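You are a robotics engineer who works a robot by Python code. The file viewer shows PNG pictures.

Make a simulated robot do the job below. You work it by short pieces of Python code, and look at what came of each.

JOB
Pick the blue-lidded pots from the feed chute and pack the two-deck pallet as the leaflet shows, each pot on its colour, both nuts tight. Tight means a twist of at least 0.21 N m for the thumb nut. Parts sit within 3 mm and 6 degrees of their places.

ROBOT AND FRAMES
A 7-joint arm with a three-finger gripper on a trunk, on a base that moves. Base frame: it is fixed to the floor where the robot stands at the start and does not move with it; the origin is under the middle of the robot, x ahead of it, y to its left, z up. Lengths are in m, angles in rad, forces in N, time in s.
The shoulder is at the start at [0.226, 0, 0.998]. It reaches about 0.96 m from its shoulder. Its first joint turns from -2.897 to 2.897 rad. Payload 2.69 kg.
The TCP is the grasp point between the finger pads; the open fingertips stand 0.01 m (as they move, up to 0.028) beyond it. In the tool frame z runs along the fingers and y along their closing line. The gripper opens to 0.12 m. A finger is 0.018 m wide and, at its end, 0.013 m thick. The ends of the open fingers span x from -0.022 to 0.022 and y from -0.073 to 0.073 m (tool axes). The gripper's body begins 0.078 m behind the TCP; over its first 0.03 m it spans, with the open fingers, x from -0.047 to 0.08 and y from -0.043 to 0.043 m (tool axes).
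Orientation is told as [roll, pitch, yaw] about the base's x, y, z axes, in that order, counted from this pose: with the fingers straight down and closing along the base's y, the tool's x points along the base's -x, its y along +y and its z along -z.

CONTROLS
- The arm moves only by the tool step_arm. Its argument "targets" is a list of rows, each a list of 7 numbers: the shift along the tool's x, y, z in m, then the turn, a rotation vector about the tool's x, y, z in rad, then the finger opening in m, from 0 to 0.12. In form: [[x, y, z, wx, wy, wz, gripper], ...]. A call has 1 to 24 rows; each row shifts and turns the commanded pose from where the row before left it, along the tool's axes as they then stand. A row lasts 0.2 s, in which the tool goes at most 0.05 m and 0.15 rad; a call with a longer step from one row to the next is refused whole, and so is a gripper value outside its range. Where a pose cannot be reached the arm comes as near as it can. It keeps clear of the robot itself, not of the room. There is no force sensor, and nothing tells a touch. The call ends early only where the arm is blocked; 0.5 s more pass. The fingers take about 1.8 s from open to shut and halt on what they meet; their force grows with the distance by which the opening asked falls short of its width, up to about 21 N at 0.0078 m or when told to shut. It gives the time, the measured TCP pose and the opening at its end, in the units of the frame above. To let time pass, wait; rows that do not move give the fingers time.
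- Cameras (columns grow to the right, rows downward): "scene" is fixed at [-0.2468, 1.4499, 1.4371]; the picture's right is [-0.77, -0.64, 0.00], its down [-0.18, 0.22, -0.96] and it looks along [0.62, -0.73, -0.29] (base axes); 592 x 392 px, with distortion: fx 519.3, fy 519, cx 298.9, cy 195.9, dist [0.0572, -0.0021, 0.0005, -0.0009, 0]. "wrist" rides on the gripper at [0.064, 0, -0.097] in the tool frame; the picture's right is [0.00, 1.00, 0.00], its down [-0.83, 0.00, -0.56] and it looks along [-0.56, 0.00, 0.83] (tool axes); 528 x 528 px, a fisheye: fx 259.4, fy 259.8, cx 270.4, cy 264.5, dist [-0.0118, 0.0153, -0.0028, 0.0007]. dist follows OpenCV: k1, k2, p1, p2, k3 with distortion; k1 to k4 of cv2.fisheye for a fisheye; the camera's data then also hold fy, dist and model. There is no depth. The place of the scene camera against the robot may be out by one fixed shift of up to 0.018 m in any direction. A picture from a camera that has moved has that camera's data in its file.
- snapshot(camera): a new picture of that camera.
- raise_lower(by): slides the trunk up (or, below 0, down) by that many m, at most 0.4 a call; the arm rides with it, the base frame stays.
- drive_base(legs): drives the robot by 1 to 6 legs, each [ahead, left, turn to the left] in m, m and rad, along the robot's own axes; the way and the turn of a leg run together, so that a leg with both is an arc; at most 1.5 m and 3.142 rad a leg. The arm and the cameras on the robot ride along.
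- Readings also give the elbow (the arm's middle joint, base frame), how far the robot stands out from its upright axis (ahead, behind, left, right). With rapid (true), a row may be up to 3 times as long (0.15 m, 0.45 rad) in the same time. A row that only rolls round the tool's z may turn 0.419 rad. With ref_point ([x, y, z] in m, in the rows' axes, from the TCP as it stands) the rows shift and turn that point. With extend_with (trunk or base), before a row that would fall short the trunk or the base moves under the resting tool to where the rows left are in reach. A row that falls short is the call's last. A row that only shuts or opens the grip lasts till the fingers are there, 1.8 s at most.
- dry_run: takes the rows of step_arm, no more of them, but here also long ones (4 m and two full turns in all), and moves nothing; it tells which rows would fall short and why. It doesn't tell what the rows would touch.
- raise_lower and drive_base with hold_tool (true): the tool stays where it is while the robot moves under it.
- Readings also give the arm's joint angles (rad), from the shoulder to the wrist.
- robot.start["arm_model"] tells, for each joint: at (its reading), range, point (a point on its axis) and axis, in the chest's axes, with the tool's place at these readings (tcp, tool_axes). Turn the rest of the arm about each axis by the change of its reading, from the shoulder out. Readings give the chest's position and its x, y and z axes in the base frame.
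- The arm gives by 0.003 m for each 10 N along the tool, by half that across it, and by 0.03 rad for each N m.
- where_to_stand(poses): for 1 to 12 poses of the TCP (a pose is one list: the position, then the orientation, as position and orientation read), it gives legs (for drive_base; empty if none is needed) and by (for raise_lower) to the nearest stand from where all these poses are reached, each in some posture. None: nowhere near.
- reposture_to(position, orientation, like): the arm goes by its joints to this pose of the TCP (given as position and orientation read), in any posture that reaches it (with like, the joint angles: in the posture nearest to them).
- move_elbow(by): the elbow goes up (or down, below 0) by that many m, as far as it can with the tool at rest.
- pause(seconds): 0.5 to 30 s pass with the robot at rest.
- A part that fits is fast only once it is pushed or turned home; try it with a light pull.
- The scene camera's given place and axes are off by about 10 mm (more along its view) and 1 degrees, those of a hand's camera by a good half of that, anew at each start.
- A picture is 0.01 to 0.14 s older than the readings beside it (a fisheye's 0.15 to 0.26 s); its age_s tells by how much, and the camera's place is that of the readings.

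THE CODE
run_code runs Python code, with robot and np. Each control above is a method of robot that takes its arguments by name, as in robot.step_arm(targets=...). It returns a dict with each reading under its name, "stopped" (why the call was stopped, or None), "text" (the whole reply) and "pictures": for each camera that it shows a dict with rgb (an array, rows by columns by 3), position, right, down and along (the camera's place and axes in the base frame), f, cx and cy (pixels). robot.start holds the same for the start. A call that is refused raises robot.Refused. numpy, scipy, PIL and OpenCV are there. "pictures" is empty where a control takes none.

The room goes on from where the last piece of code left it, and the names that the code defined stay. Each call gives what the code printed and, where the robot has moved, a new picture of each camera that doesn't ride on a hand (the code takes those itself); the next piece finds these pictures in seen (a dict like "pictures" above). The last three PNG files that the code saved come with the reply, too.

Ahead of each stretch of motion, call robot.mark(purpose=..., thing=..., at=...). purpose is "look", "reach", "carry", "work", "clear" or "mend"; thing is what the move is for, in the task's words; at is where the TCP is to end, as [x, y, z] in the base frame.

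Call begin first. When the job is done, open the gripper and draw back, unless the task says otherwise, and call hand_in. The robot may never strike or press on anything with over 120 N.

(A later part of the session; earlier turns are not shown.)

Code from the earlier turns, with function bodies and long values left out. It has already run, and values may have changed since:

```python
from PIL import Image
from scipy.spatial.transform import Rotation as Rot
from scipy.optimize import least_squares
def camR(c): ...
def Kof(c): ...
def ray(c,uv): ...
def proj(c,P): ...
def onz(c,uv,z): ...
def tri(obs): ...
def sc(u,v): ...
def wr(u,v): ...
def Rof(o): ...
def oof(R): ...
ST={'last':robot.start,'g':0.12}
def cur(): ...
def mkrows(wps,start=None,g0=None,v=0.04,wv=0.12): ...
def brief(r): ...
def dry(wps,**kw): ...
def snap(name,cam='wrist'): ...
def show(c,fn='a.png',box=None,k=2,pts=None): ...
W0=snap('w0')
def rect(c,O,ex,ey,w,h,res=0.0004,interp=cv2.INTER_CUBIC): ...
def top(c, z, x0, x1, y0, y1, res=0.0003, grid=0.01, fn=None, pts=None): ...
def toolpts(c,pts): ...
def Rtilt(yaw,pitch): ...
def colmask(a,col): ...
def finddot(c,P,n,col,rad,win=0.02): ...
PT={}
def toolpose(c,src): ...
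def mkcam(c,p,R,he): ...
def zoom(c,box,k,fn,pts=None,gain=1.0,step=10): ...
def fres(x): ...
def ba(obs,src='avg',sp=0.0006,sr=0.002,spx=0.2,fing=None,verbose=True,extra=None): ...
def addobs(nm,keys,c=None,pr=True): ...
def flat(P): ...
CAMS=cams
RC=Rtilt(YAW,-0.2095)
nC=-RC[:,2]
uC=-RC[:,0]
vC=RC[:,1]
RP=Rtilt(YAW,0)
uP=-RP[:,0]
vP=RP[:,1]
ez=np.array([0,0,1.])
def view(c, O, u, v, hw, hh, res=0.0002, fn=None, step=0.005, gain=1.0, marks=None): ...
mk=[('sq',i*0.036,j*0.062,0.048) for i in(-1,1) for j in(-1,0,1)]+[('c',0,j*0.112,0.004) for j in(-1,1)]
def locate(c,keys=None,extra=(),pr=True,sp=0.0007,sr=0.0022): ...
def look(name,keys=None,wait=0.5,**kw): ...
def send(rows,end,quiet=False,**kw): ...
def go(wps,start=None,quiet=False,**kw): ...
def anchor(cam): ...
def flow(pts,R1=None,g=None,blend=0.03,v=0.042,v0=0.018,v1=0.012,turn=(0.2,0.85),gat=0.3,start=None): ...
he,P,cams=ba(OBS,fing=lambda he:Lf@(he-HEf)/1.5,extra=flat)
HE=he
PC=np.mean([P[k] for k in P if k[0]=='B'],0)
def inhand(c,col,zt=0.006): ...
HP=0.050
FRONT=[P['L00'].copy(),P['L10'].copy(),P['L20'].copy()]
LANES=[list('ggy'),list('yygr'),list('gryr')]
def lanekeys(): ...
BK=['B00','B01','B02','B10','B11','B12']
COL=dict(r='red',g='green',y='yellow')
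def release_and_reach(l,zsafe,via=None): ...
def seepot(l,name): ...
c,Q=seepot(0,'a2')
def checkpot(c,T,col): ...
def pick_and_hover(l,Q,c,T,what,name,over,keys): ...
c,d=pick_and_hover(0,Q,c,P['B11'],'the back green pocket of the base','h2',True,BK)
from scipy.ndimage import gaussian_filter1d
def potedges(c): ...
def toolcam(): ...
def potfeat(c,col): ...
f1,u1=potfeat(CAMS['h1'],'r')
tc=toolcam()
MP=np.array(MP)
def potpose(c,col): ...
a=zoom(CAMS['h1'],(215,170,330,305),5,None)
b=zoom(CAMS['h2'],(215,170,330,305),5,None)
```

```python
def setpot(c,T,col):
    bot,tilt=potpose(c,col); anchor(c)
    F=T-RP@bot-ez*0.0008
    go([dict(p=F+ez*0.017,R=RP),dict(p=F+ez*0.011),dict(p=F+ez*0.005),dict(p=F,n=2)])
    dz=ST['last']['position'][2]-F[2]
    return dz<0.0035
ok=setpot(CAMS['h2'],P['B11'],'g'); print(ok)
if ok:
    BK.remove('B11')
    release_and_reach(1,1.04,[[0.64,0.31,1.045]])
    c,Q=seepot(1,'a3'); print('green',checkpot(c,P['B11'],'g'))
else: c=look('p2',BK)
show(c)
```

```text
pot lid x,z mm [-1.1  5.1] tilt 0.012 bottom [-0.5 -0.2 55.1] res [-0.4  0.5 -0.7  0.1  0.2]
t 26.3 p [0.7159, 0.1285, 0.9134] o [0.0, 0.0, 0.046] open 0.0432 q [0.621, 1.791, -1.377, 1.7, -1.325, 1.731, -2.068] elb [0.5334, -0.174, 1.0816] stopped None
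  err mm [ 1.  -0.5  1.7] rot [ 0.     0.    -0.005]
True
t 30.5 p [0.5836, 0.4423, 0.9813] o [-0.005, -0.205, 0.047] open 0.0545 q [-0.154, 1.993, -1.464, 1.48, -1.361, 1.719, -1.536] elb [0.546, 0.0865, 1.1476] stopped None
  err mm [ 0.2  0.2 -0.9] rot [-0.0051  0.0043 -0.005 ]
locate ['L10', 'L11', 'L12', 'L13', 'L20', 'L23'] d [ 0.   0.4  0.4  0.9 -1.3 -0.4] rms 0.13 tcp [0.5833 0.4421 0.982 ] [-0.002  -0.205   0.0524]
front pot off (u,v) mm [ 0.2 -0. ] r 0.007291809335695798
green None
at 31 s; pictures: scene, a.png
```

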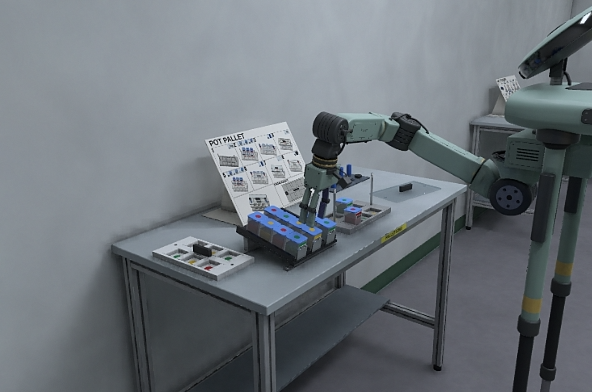

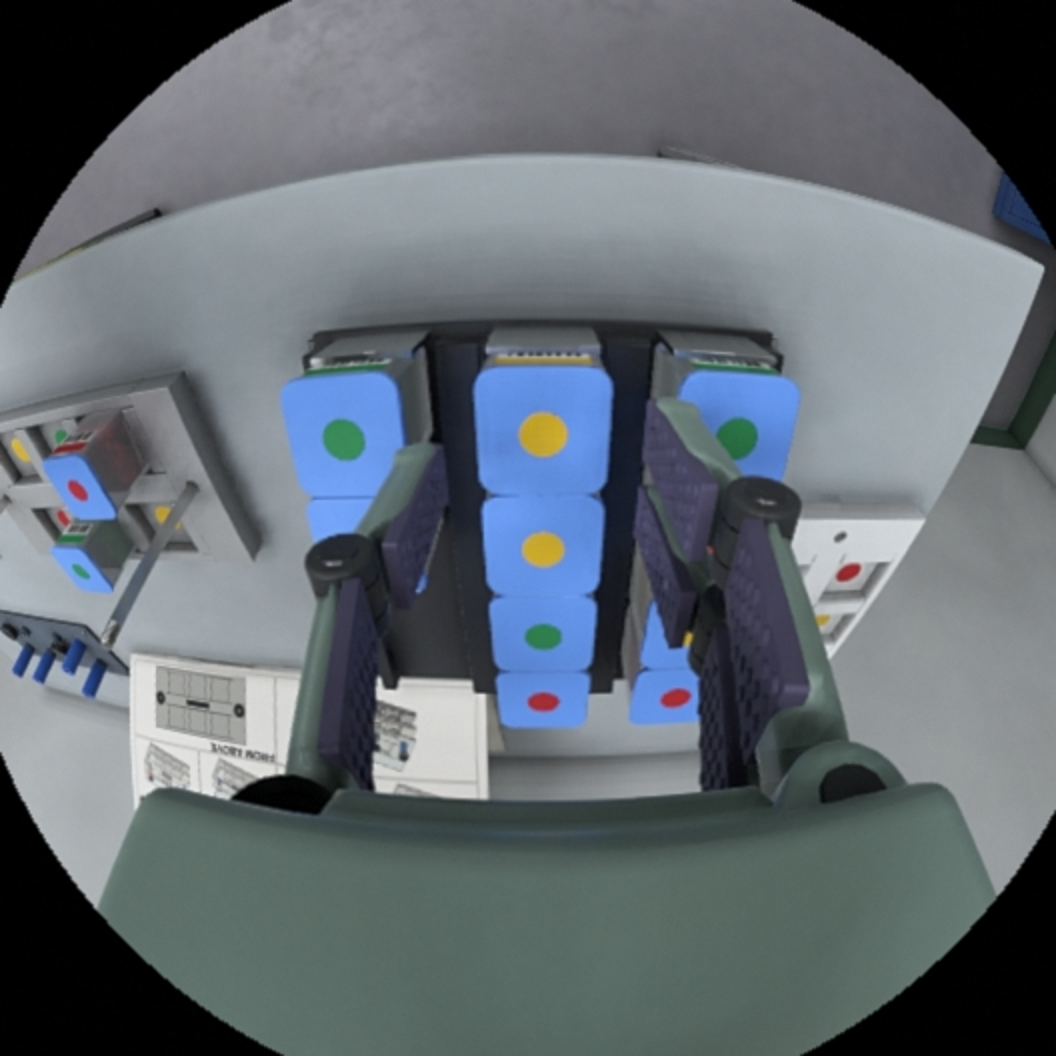

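```python
def addlid(key,cam,T,col):
    Pp=T+ez*HP; f=finddot(cam,Pp,ez,col,0.0076)
    if f is None: print('lid not seen',key); return
    Q=onz(cam,f[0],Pp[2])[0]; PT[key]=dict(P=Q,n=ez,col=col,rad=0.0076,sd=0.5); print(key,'lid offset',np.round([(Q-Pp)@uP*1e3,(Q-Pp)@vP*1e3],1))
    if key not in BK: BK.append(key)
addlid('T00',CAMS['h2'],P['B00'],'r')
c,d=pick_and_hover(1,Q,c,P['B10'],'the back yellow pocket of the base','h3',True,BK)
potpose(c,'y'); show(c)
```

```text
T00 lid offset [ 0.7 -0.2]
t 33.1 p [0.5953, 0.4425, 0.9338] o [-0.001, -0.209, 0.05] open 0.0426 q [-0.133, 1.932, -1.517, 1.536, -1.424, 1.646, -1.517] elb [0.5546, 0.0793, 1.1287] stopped None
  err mm [ 1.2 -0.1  1. ] rot [-0.001   0.0004 -0.0012]
t 36.4 p [0.7136, 0.1901, 0.9381] o [0.0, -0.001, 0.05] open 0.0426 q [0.468, 1.843, -1.381, 1.607, -1.29, 1.744, -2.002] elb [0.5472, -0.125, 1.1016] stopped None
  err mm [ 1.3 -0.5  0.2] rot [ 0.0001 -0.001  -0.001 ]
locate ['B01', 'B02', 'B12', 'T00'] d [-0.5  0.6 -0.1  0.5  1.  -0.6] rms 0.09 tcp [0.7128 0.191  0.9379] [0.0005 0.     0.0507]
in hand [ 0.     -0.0002  0.0045] 0.0074916219293238474
pot lid x,z mm [0.1 4.5] tilt -0.002 bottom [-0.  -0.2 54.5] res [-0.1 -0.7  1.1  0.7 -0.4]
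at 37 s; pictures: scene, a.png
```

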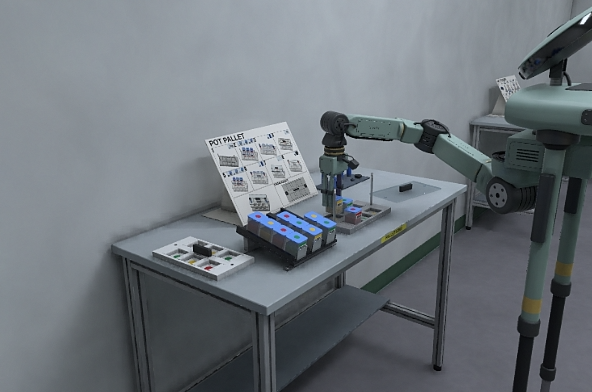

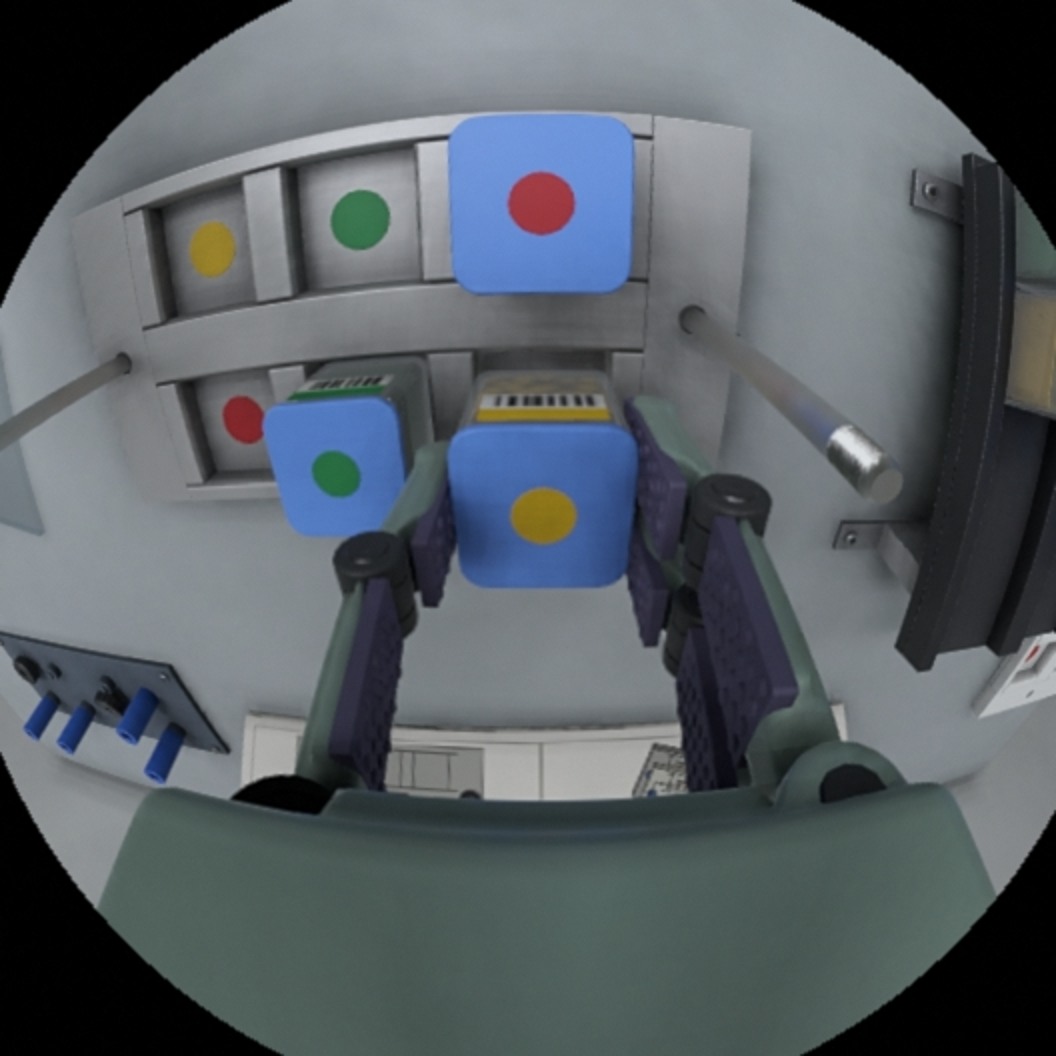

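```python
addlid('T11',CAMS['h3'],P['B11'],'g')
ok=setpot(CAMS['h3'],P['B10'],'y'); assert ok
BK.remove('B10')
release_and_reach(1,1.045,[[0.64,0.33,1.045]])
c,Q=seepot(1,'a4'); show(c,'b.png')
assert np.linalg.norm(Q-FRONT[1])<0.003
c,d=pick_and_hover(1,Q,c,P['B02'],'the front yellow pocket of the base','h4',False,BK)
potpose(c,'y'); show(c)
```

```text
T11 lid offset [ 1.4 -0. ]
pot lid x,z mm [0.1 4.5] tilt -0.002 bottom [-0.  -0.2 54.5] res [-0.1 -0.7  1.1  0.7 -0.4]
t 38.0 p [0.7124, 0.1898, 0.9108] o [0.001, -0.001, 0.05] open 0.0426 q [0.476, 1.81, -1.41, 1.641, -1.321, 1.71, -1.99] elb [0.55, -0.1272, 1.0893] stopped None
  err mm [ 0.1 -1.  -0.3] rot [ 0.001  -0.0009 -0.001 ]
t 41.8 p [0.5831, 0.4405, 0.9823] o [-0.004, -0.207, 0.052] open 0.0545 q [-0.147, 1.997, -1.459, 1.485, -1.36, 1.719, -1.538] elb [0.5452, 0.0808, 1.1506] stopped None
  err mm [-0.3 -1.6  0.1] rot [-0.004   0.0023  0.0002]
locate ['L20', 'L23'] d [-0.1  0.   0.1  0.1 -0.  -0.3] rms 0.02 tcp [0.583  0.4412 0.9826] [-0.0022 -0.2063  0.0549]
front pot off (u,v) mm [ 0.3 -1.7] r 0.007317954307835008
t 44.5 p [0.5941, 0.4394, 0.9338] o [0.005, -0.213, 0.042] open 0.0432 q [-0.127, 1.936, -1.513, 1.539, -1.421, 1.646, -1.51] elb [0.5559, 0.0775, 1.1267] stopped None
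  err mm [-0.2 -1.6  1. ] rot [ 0.005  -0.0033 -0.008 ]
t 47.9 p [0.6459, 0.062, 0.9376] o [0.0, -0.006, 0.049] open 0.0432 q [0.883, 1.826, -1.265, 1.965, -1.22, 1.742, -2.039] elb [0.4716, -0.2463, 1.0985] stopped None
  err mm [-0.8 -1.6 -0.3] rot [ 0.0003 -0.006  -0.002 ]
locate ['B01', 'T00'] d [ 0.3  1.  -0.   0.5 -0.4  0. ] rms 0.20 tcp [0.6467 0.0642 0.9363] [ 0.0008 -0.0063  0.0526]
in hand [ 0.0001 -0.0002  0.0045] 0.007467790306335612
pot lid x,z mm [0.  4.7] tilt -0.005 bottom [-0.2 -0.2 54.7] res [-0.1 -0.7  1.   0.7 -0.4]
at 48 s; pictures: scene, b.png, a.png
```

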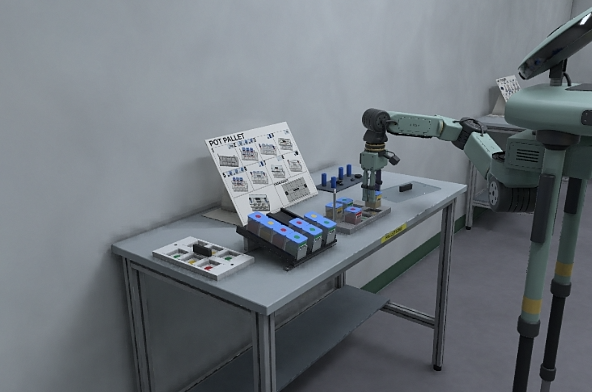

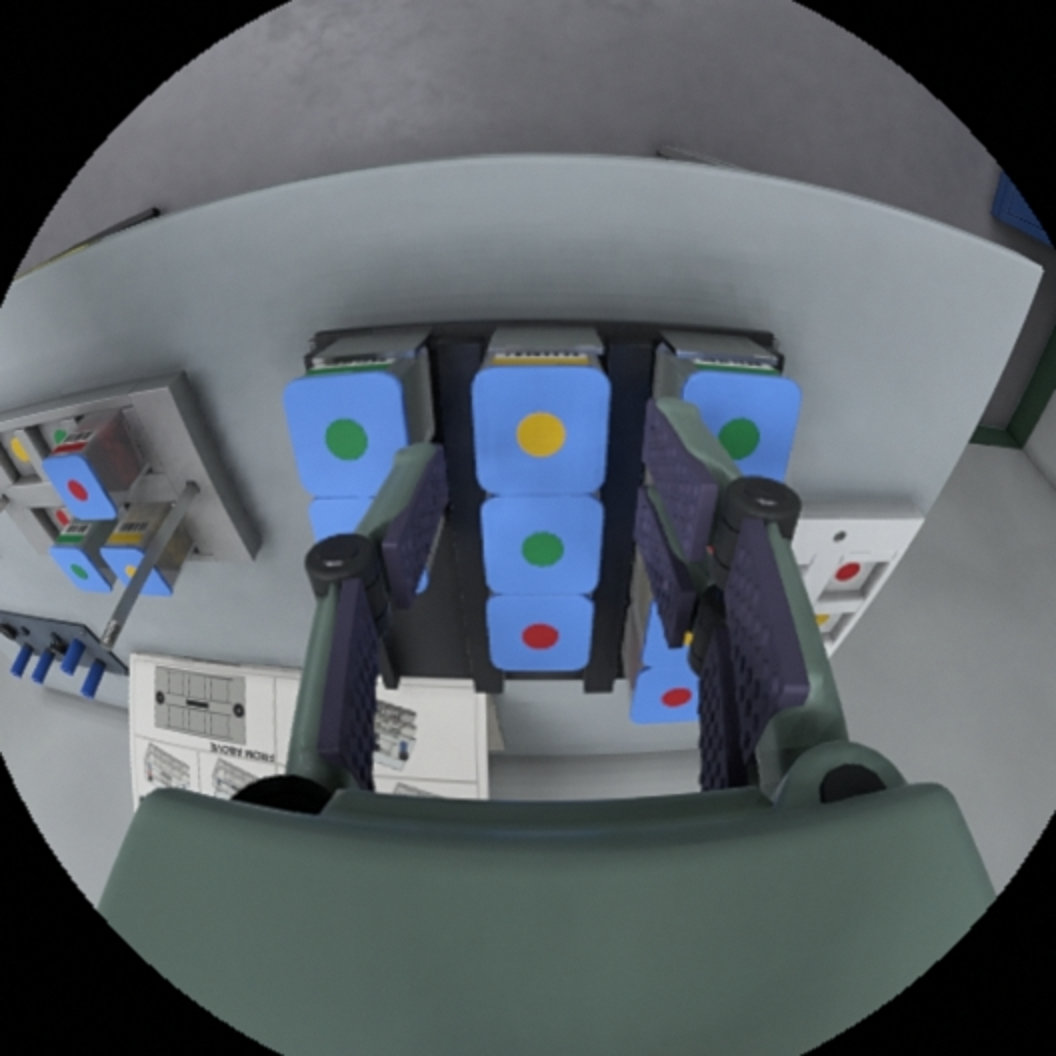

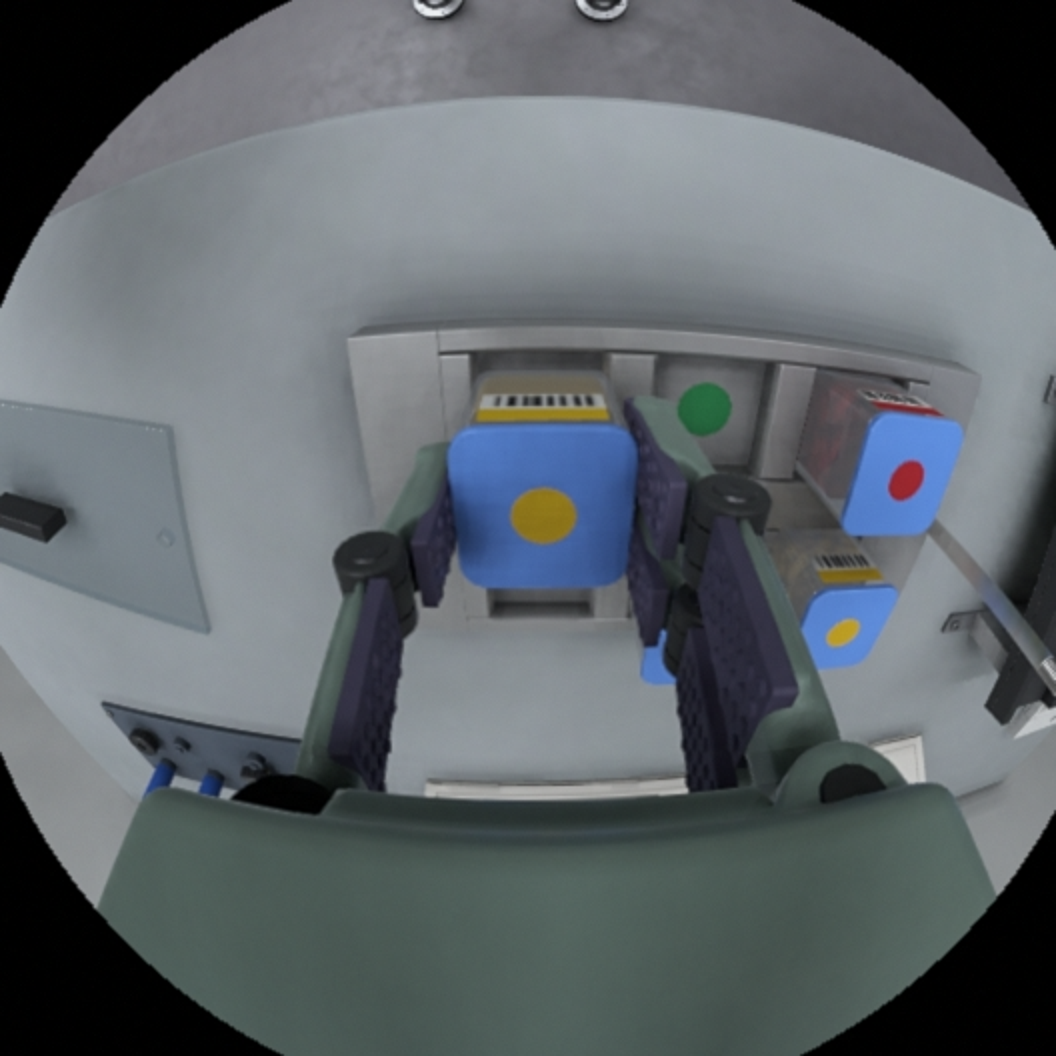

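```python
def pocketedges(c,T,depth=0.0115):
    """lateral and front-edge offsets of pocket rim as seen in c"""
    O=T+ez*depth; res=0.0001
    a=rect(c,O-uP*0.0215-vP*0.032,vP,uP,0.064,0.003,res).astype(float).mean((0,2)); g=np.gradient(gaussian_filter1d(a,3))
    l=40+np.argmin(g[40:125]); r=515+np.argmax(g[515:600]); l=l*res-0.032; r=r*res-0.032
    b=rect(c,O-uP*0.030-vP*0.012,vP,uP,0.024,0.011,res).astype(float).mean((1,2)); g=np.gradient(gaussian_filter1d(b,3)); f=(15+np.argmin(g[15:95]))*res-0.030
    return np.round(np.array([(l+r)/2,r-l,f])*1e3,1)
for n,k in(('h1','B00'),('h2','B11'),('h3','B10'),('h4','B02'),('h2','B01')): print(n,k,pocketedges(CAMS[n],P[k]))
view(CAMS['h4'],PC+ez*0.0115,uP,vP,0.14,0.075,0.0002,marks=mk,fn='b.png')
```

```text
h1 B00 [  0.1  47.2 -25.2]
h2 B11 [ -1.4  44.7 -25.1]
h3 B10 [  0.1  47.1 -25.2]
h4 B02 [ -0.5  47.  -25. ]
h2 B01 [ -0.2  47.2 -24.8]
at 48 s; pictures: b.png
```

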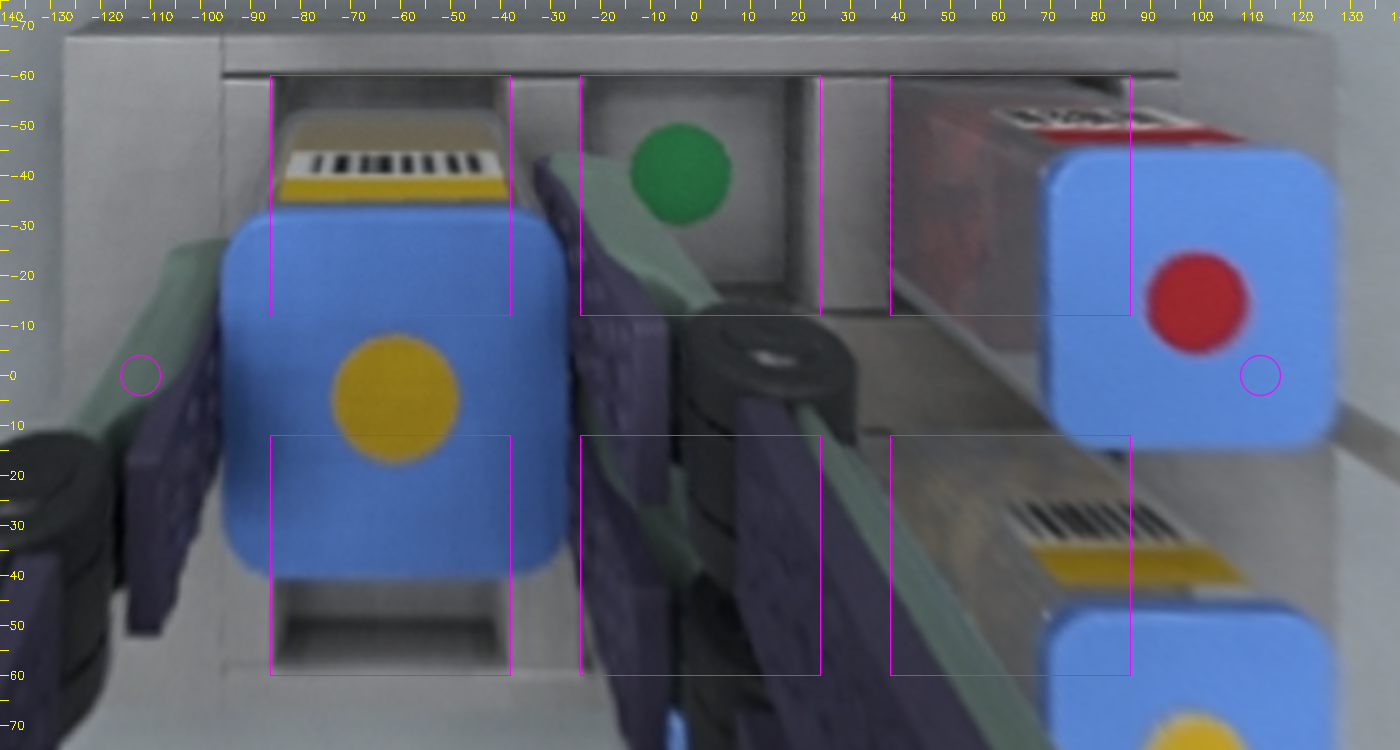

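```python
addlid('T10',CAMS['h4'],P['B10'],'y')
ok=setpot(CAMS['h4'],P['B02']-vP*0.0005,'y'); assert ok
BK.remove('B02')
release_and_reach(2,1.0,[[0.61,0.22,1.02]])
c,Q=seepot(2,'a5'); show(c,'b.png')
assert np.linalg.norm(Q-FRONT[2])<0.003
c,d=pick_and_hover(2,Q,c,P['B01'],'the front green pocket of the base','h5',False,BK)
potpose(c,'g'); print(pocketedges(c,P['B01'])); show(c)
```

```text
T10 lid offset [0.5 0.3]
pot lid x,z mm [0.  4.7] tilt -0.005 bottom [-0.2 -0.2 54.7] res [-0.1 -0.7  1.   0.7 -0.4]
t 49.7 p [0.6456, 0.0626, 0.9133] o [0.002, 0.0, 0.049] open 0.0432 q [0.888, 1.792, -1.306, 1.991, -1.255, 1.714, -2.033] elb [0.4733, -0.2492, 1.0848] stopped None
  err mm [-0.9 -0.7  2.1] rot [ 0.002   0.0001 -0.002 ]
t 53.5 p [0.5809, 0.5083, 0.9824] o [0.002, -0.206, 0.043] open 0.0547 q [-0.365, 1.984, -1.546, 1.227, -1.393, 1.724, -1.587] elb [0.5205, 0.1543, 1.1447] stopped None
  err mm [0.9 0.2 0.1] rot [ 0.0018  0.0036 -0.0076]
locate ['L20', 'L21', 'L22', 'L23'] d [ 0.1 -0.3  0.1  0.2 -0.1 -1.8] rms 0.06 tcp [0.5804 0.5083 0.9831] [ 0.0048 -0.2063  0.0428]
front pot off (u,v) mm [ 0.  -0.1] r 0.007362187678901963
t 56.3 p [0.5915, 0.5082, 0.9321] o [-0.002, -0.211, 0.05] open 0.0434 q [-0.342, 1.923, -1.59, 1.283, -1.44, 1.655, -1.574] elb [0.533, 0.1458, 1.1248] stopped None
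  err mm [ 1.  -0.4 -0.8] rot [-0.0019 -0.0016 -0.0014]
t 59.9 p [0.6445, 0.1245, 0.9403] o [-0.004, -0.003, 0.053] open 0.0434 q [0.712, 1.815, -1.269, 1.92, -1.236, 1.763, -1.918] elb [0.509, -0.1998, 1.0944] stopped None
  err mm [ 0.9 -0.9  2.5] rot [-0.0038 -0.0032  0.002 ]
locate ['T11'] d [-0.1  2.  -0.1  0.4  0.1  0.8] rms 0.34 tcp [0.6444 0.1261 0.9396] [-0.0034 -0.0037  0.0555]
in hand [ 0.0005 -0.0002  0.0045] 0.007498417052652166
pot lid x,z mm [0.2 5. ] tilt 0.017 bottom [ 1.1 -0.2 55. ] res [-0.6  0.6  0.1  0.7 -0.3]
[  0.7  47.3 -25.7]
at 60 s; pictures: scene, b.png, a.png
```

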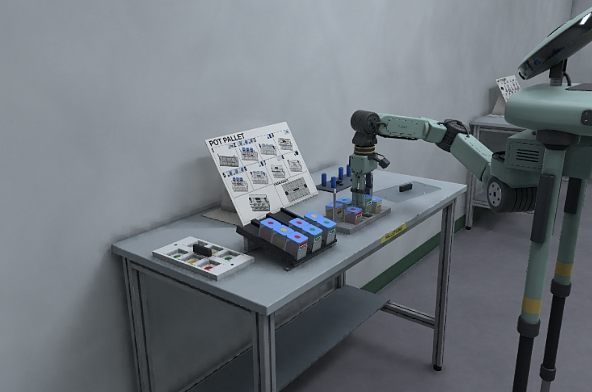

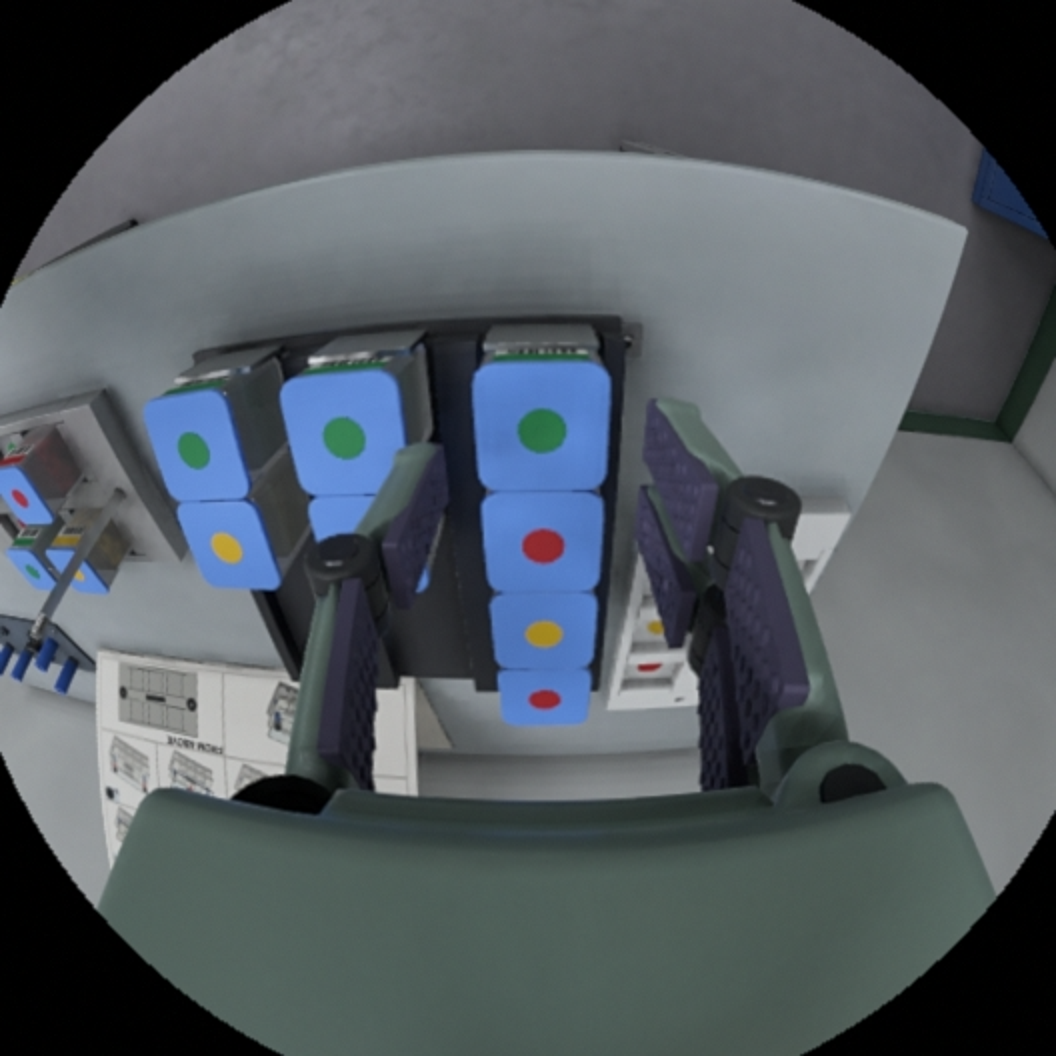

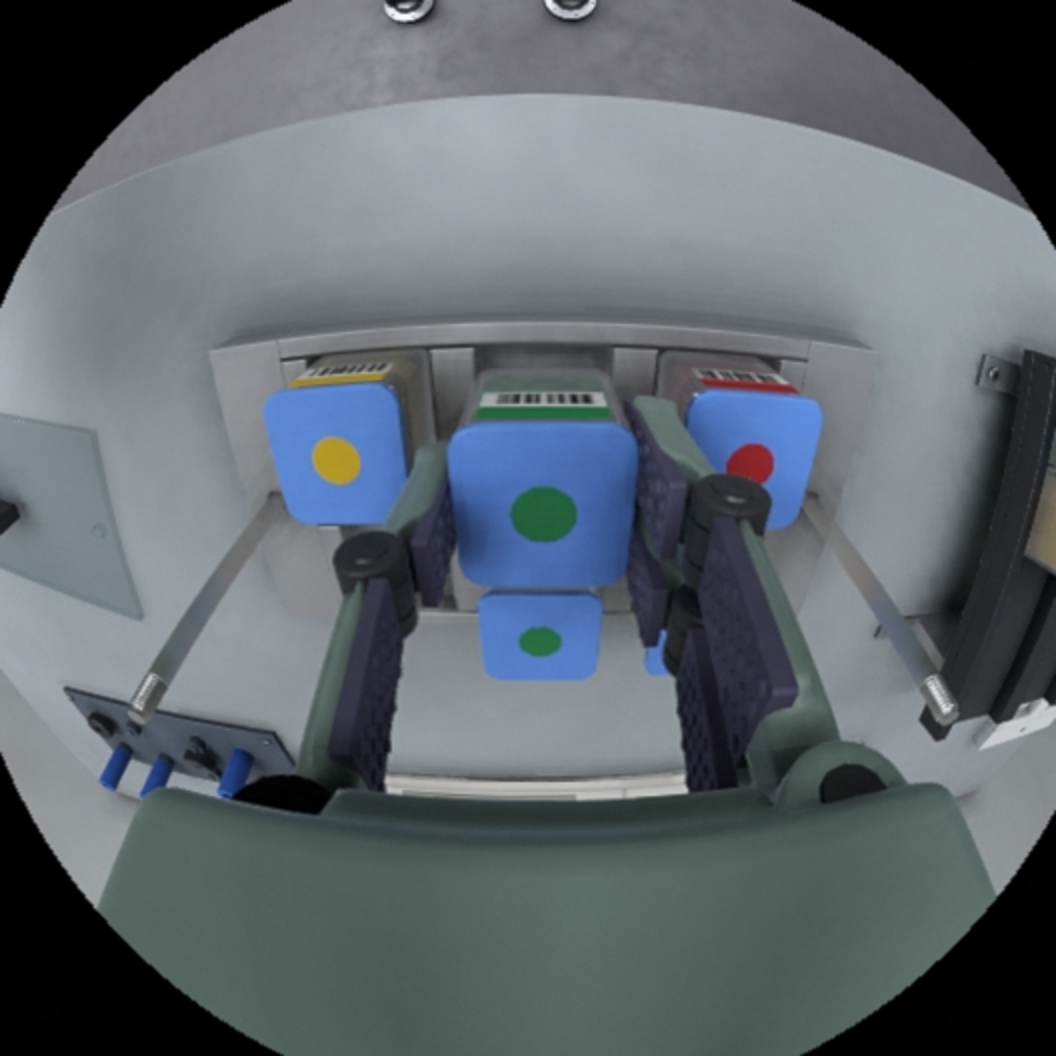

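```python
def corr(c,T,depth=0.0115):
    e=pocketedges(c,T,depth); print('edges',e)
    dv=e[0]*1e-3 if abs(e[1]-47.2)<0.8 else 0; du=(e[2]+25.1)*1e-3; du=du if abs(du)<0.002 else 0
    return T+vP*dv+uP*du
addlid('T02',CAMS['h5'],P['B02'],'y')
ok=setpot(CAMS['h5'],corr(CAMS['h5'],P['B01']),'g'); assert ok
BK.remove('B01')
release_and_reach(2,1.0,[[0.605,0.24,1.025]])
c,Q=seepot(2,'a6'); show(c,'b.png')
assert np.linalg.norm(Q-FRONT[2])<0.003
c,d=pick_and_hover(2,Q,c,P['B12'],'the back red pocket of the base','h6',True,BK)
potpose(c,'r'); print(pocketedges(c,P['B12'])); show(c)
```

```text
T02 lid offset [-1.3  0.4]
edges [  0.7  47.3 -25.7]
pot lid x,z mm [0.2 5. ] tilt 0.017 bottom [ 1.1 -0.2 55. ] res [-0.6  0.6  0.1  0.7 -0.3]
t 61.6 p [0.6452, 0.1248, 0.9131] o [0.003, 0.003, 0.052] open 0.0434 q [0.719, 1.778, -1.311, 1.95, -1.276, 1.728, -1.913] elb [0.5117, -0.2063, 1.0812] stopped None
  err mm [ 1.1 -1.5  1.6] rot [0.0028 0.0032 0.001 ]
t 65.5 p [0.582, 0.5073, 0.9839] o [-0.002, -0.201, 0.045] open 0.0541 q [-0.368, 1.984, -1.548, 1.218, -1.389, 1.731, -1.597] elb [0.5189, 0.1523, 1.147] stopped None
  err mm [ 2.  -0.8  1.6] rot [-0.0024  0.0084 -0.0064]
front pot off (u,v) mm [ 0.7 -1.9] r 0.007357862831158184
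t 68.2 p [0.5928, 0.5058, 0.9333] o [0.004, -0.208, 0.046] open 0.0431 q [-0.332, 1.925, -1.585, 1.293, -1.436, 1.653, -1.567] elb [0.533, 0.1477, 1.1225] stopped None
  err mm [ 1.5 -1.   0.3] rot [ 0.0038  0.0017 -0.0042]
t 72.2 p [0.7167, 0.0658, 0.9372] o [-0.002, -0.005, 0.052] open 0.0431 q [0.754, 1.803, -1.319, 1.714, -1.306, 1.778, -2.178] elb [0.5029, -0.2162, 1.0867] stopped None
  err mm [-1.6 -1.3 -0.7] rot [-0.0017 -0.0051  0.001 ]
locate ['T00', 'T10', 'T02'] d [-0.2  1.5 -0.5 -0.3 -1.3 -2. ] rms 0.74 tcp [0.7177 0.0676 0.9363] [-0.002  -0.0058  0.0528]
in hand [ 0.0007 -0.0002  0.0045] 0.007513683611488916
pot lid x,z mm [0.3 5.2] tilt 0.008 bottom [ 0.7 -0.2 55.2] res [-0.2 -0.2  0.   0.3  0. ]
[  0.1  46.8 -25.4]
at 73 s; pictures: scene, b.png, a.png
```

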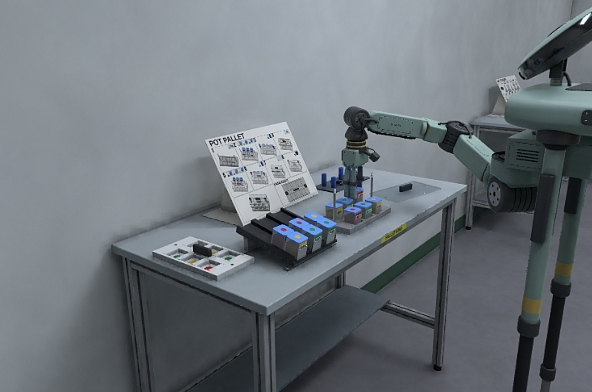

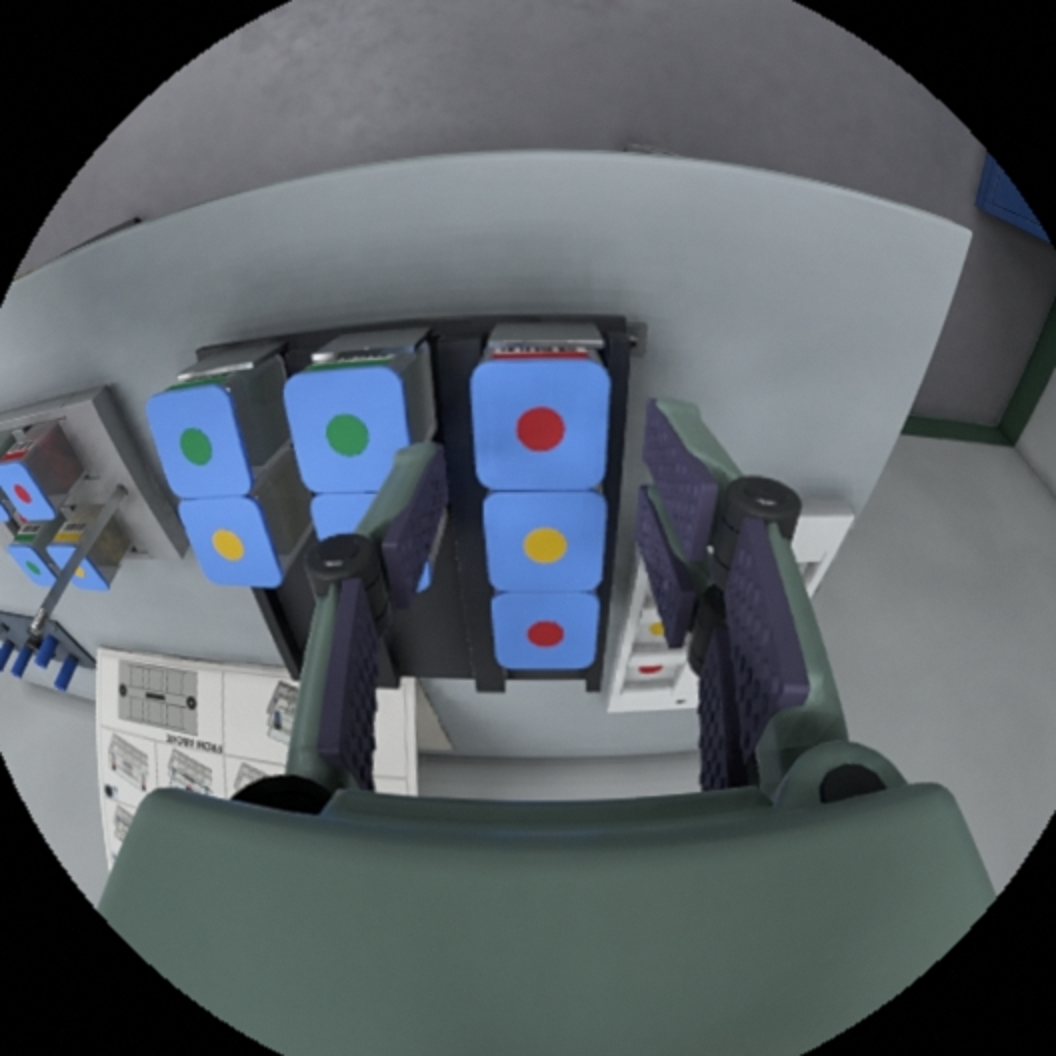

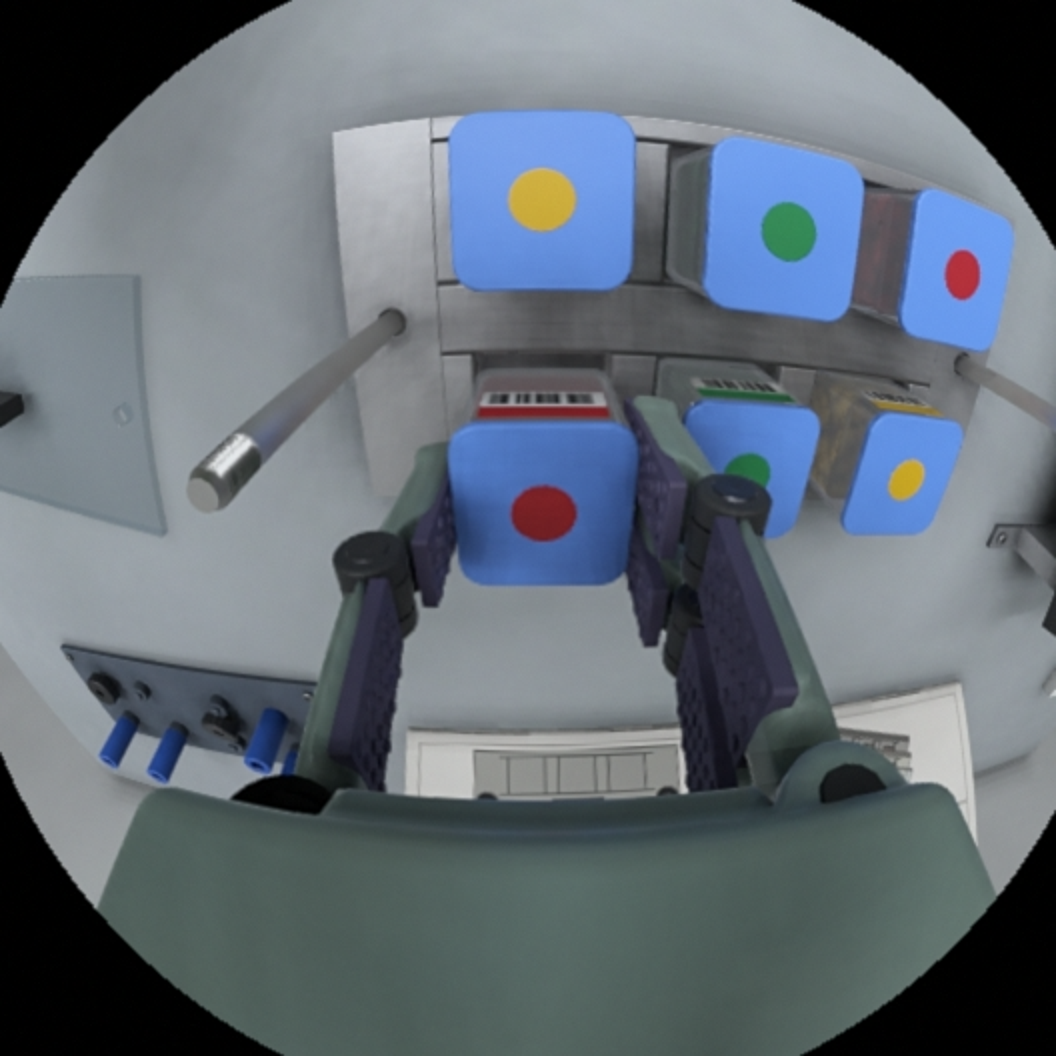

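```python
ok=setpot(CAMS['h6'],corr(CAMS['h6'],P['B12']),'r'); assert ok
BK.remove('B12')
release_and_reach(None,None)
ims=[zoom(CAMS['h2'],(5,305,165,410),6,None,gain=1.3),zoom(CAMS['h6'],(20,305,180,410),6,None,gain=1.3)]
Image.fromarray(np.vstack(ims)).save('a.png')
ims=[zoom(CAMS['w3'],(0,215,110,300),8,None,gain=1.3),zoom(CAMS['h5'],(25,330,135,415),8,None,gain=1.3)]
Image.fromarray(np.vstack(ims)).save('b.png')
ims=[zoom(CAMS['h3'],(400,200,460,260),8,None),zoom(CAMS['h6'],(85,205,145,265),8,None),zoom(CAMS['h5'],(440,320,500,380),8,None),zoom(CAMS['h5'],(45,320,105,380),8,None)]
Image.fromarray(np.vstack([np.hstack(ims[:2]),np.hstack(ims[2:])])).save('c.png')
```

```text
edges [  0.1  46.8 -25.4]
pot lid x,z mm [0.3 5.2] tilt 0.008 bottom [ 0.7 -0.2 55.2] res [-0.2 -0.2  0.   0.3  0. ]
t 73.9 p [0.7195, 0.0655, 0.913] o [0.005, 0.001, 0.051] open 0.0431 q [0.761, 1.768, -1.351, 1.735, -1.333, 1.747, -2.175] elb [0.5048, -0.219, 1.0758] stopped None
  err mm [ 0.7 -1.9  1.2] rot [ 0.0049  0.0013 -0.    ]
at 75 s; pictures: scene, a.png, b.png, c.png
```

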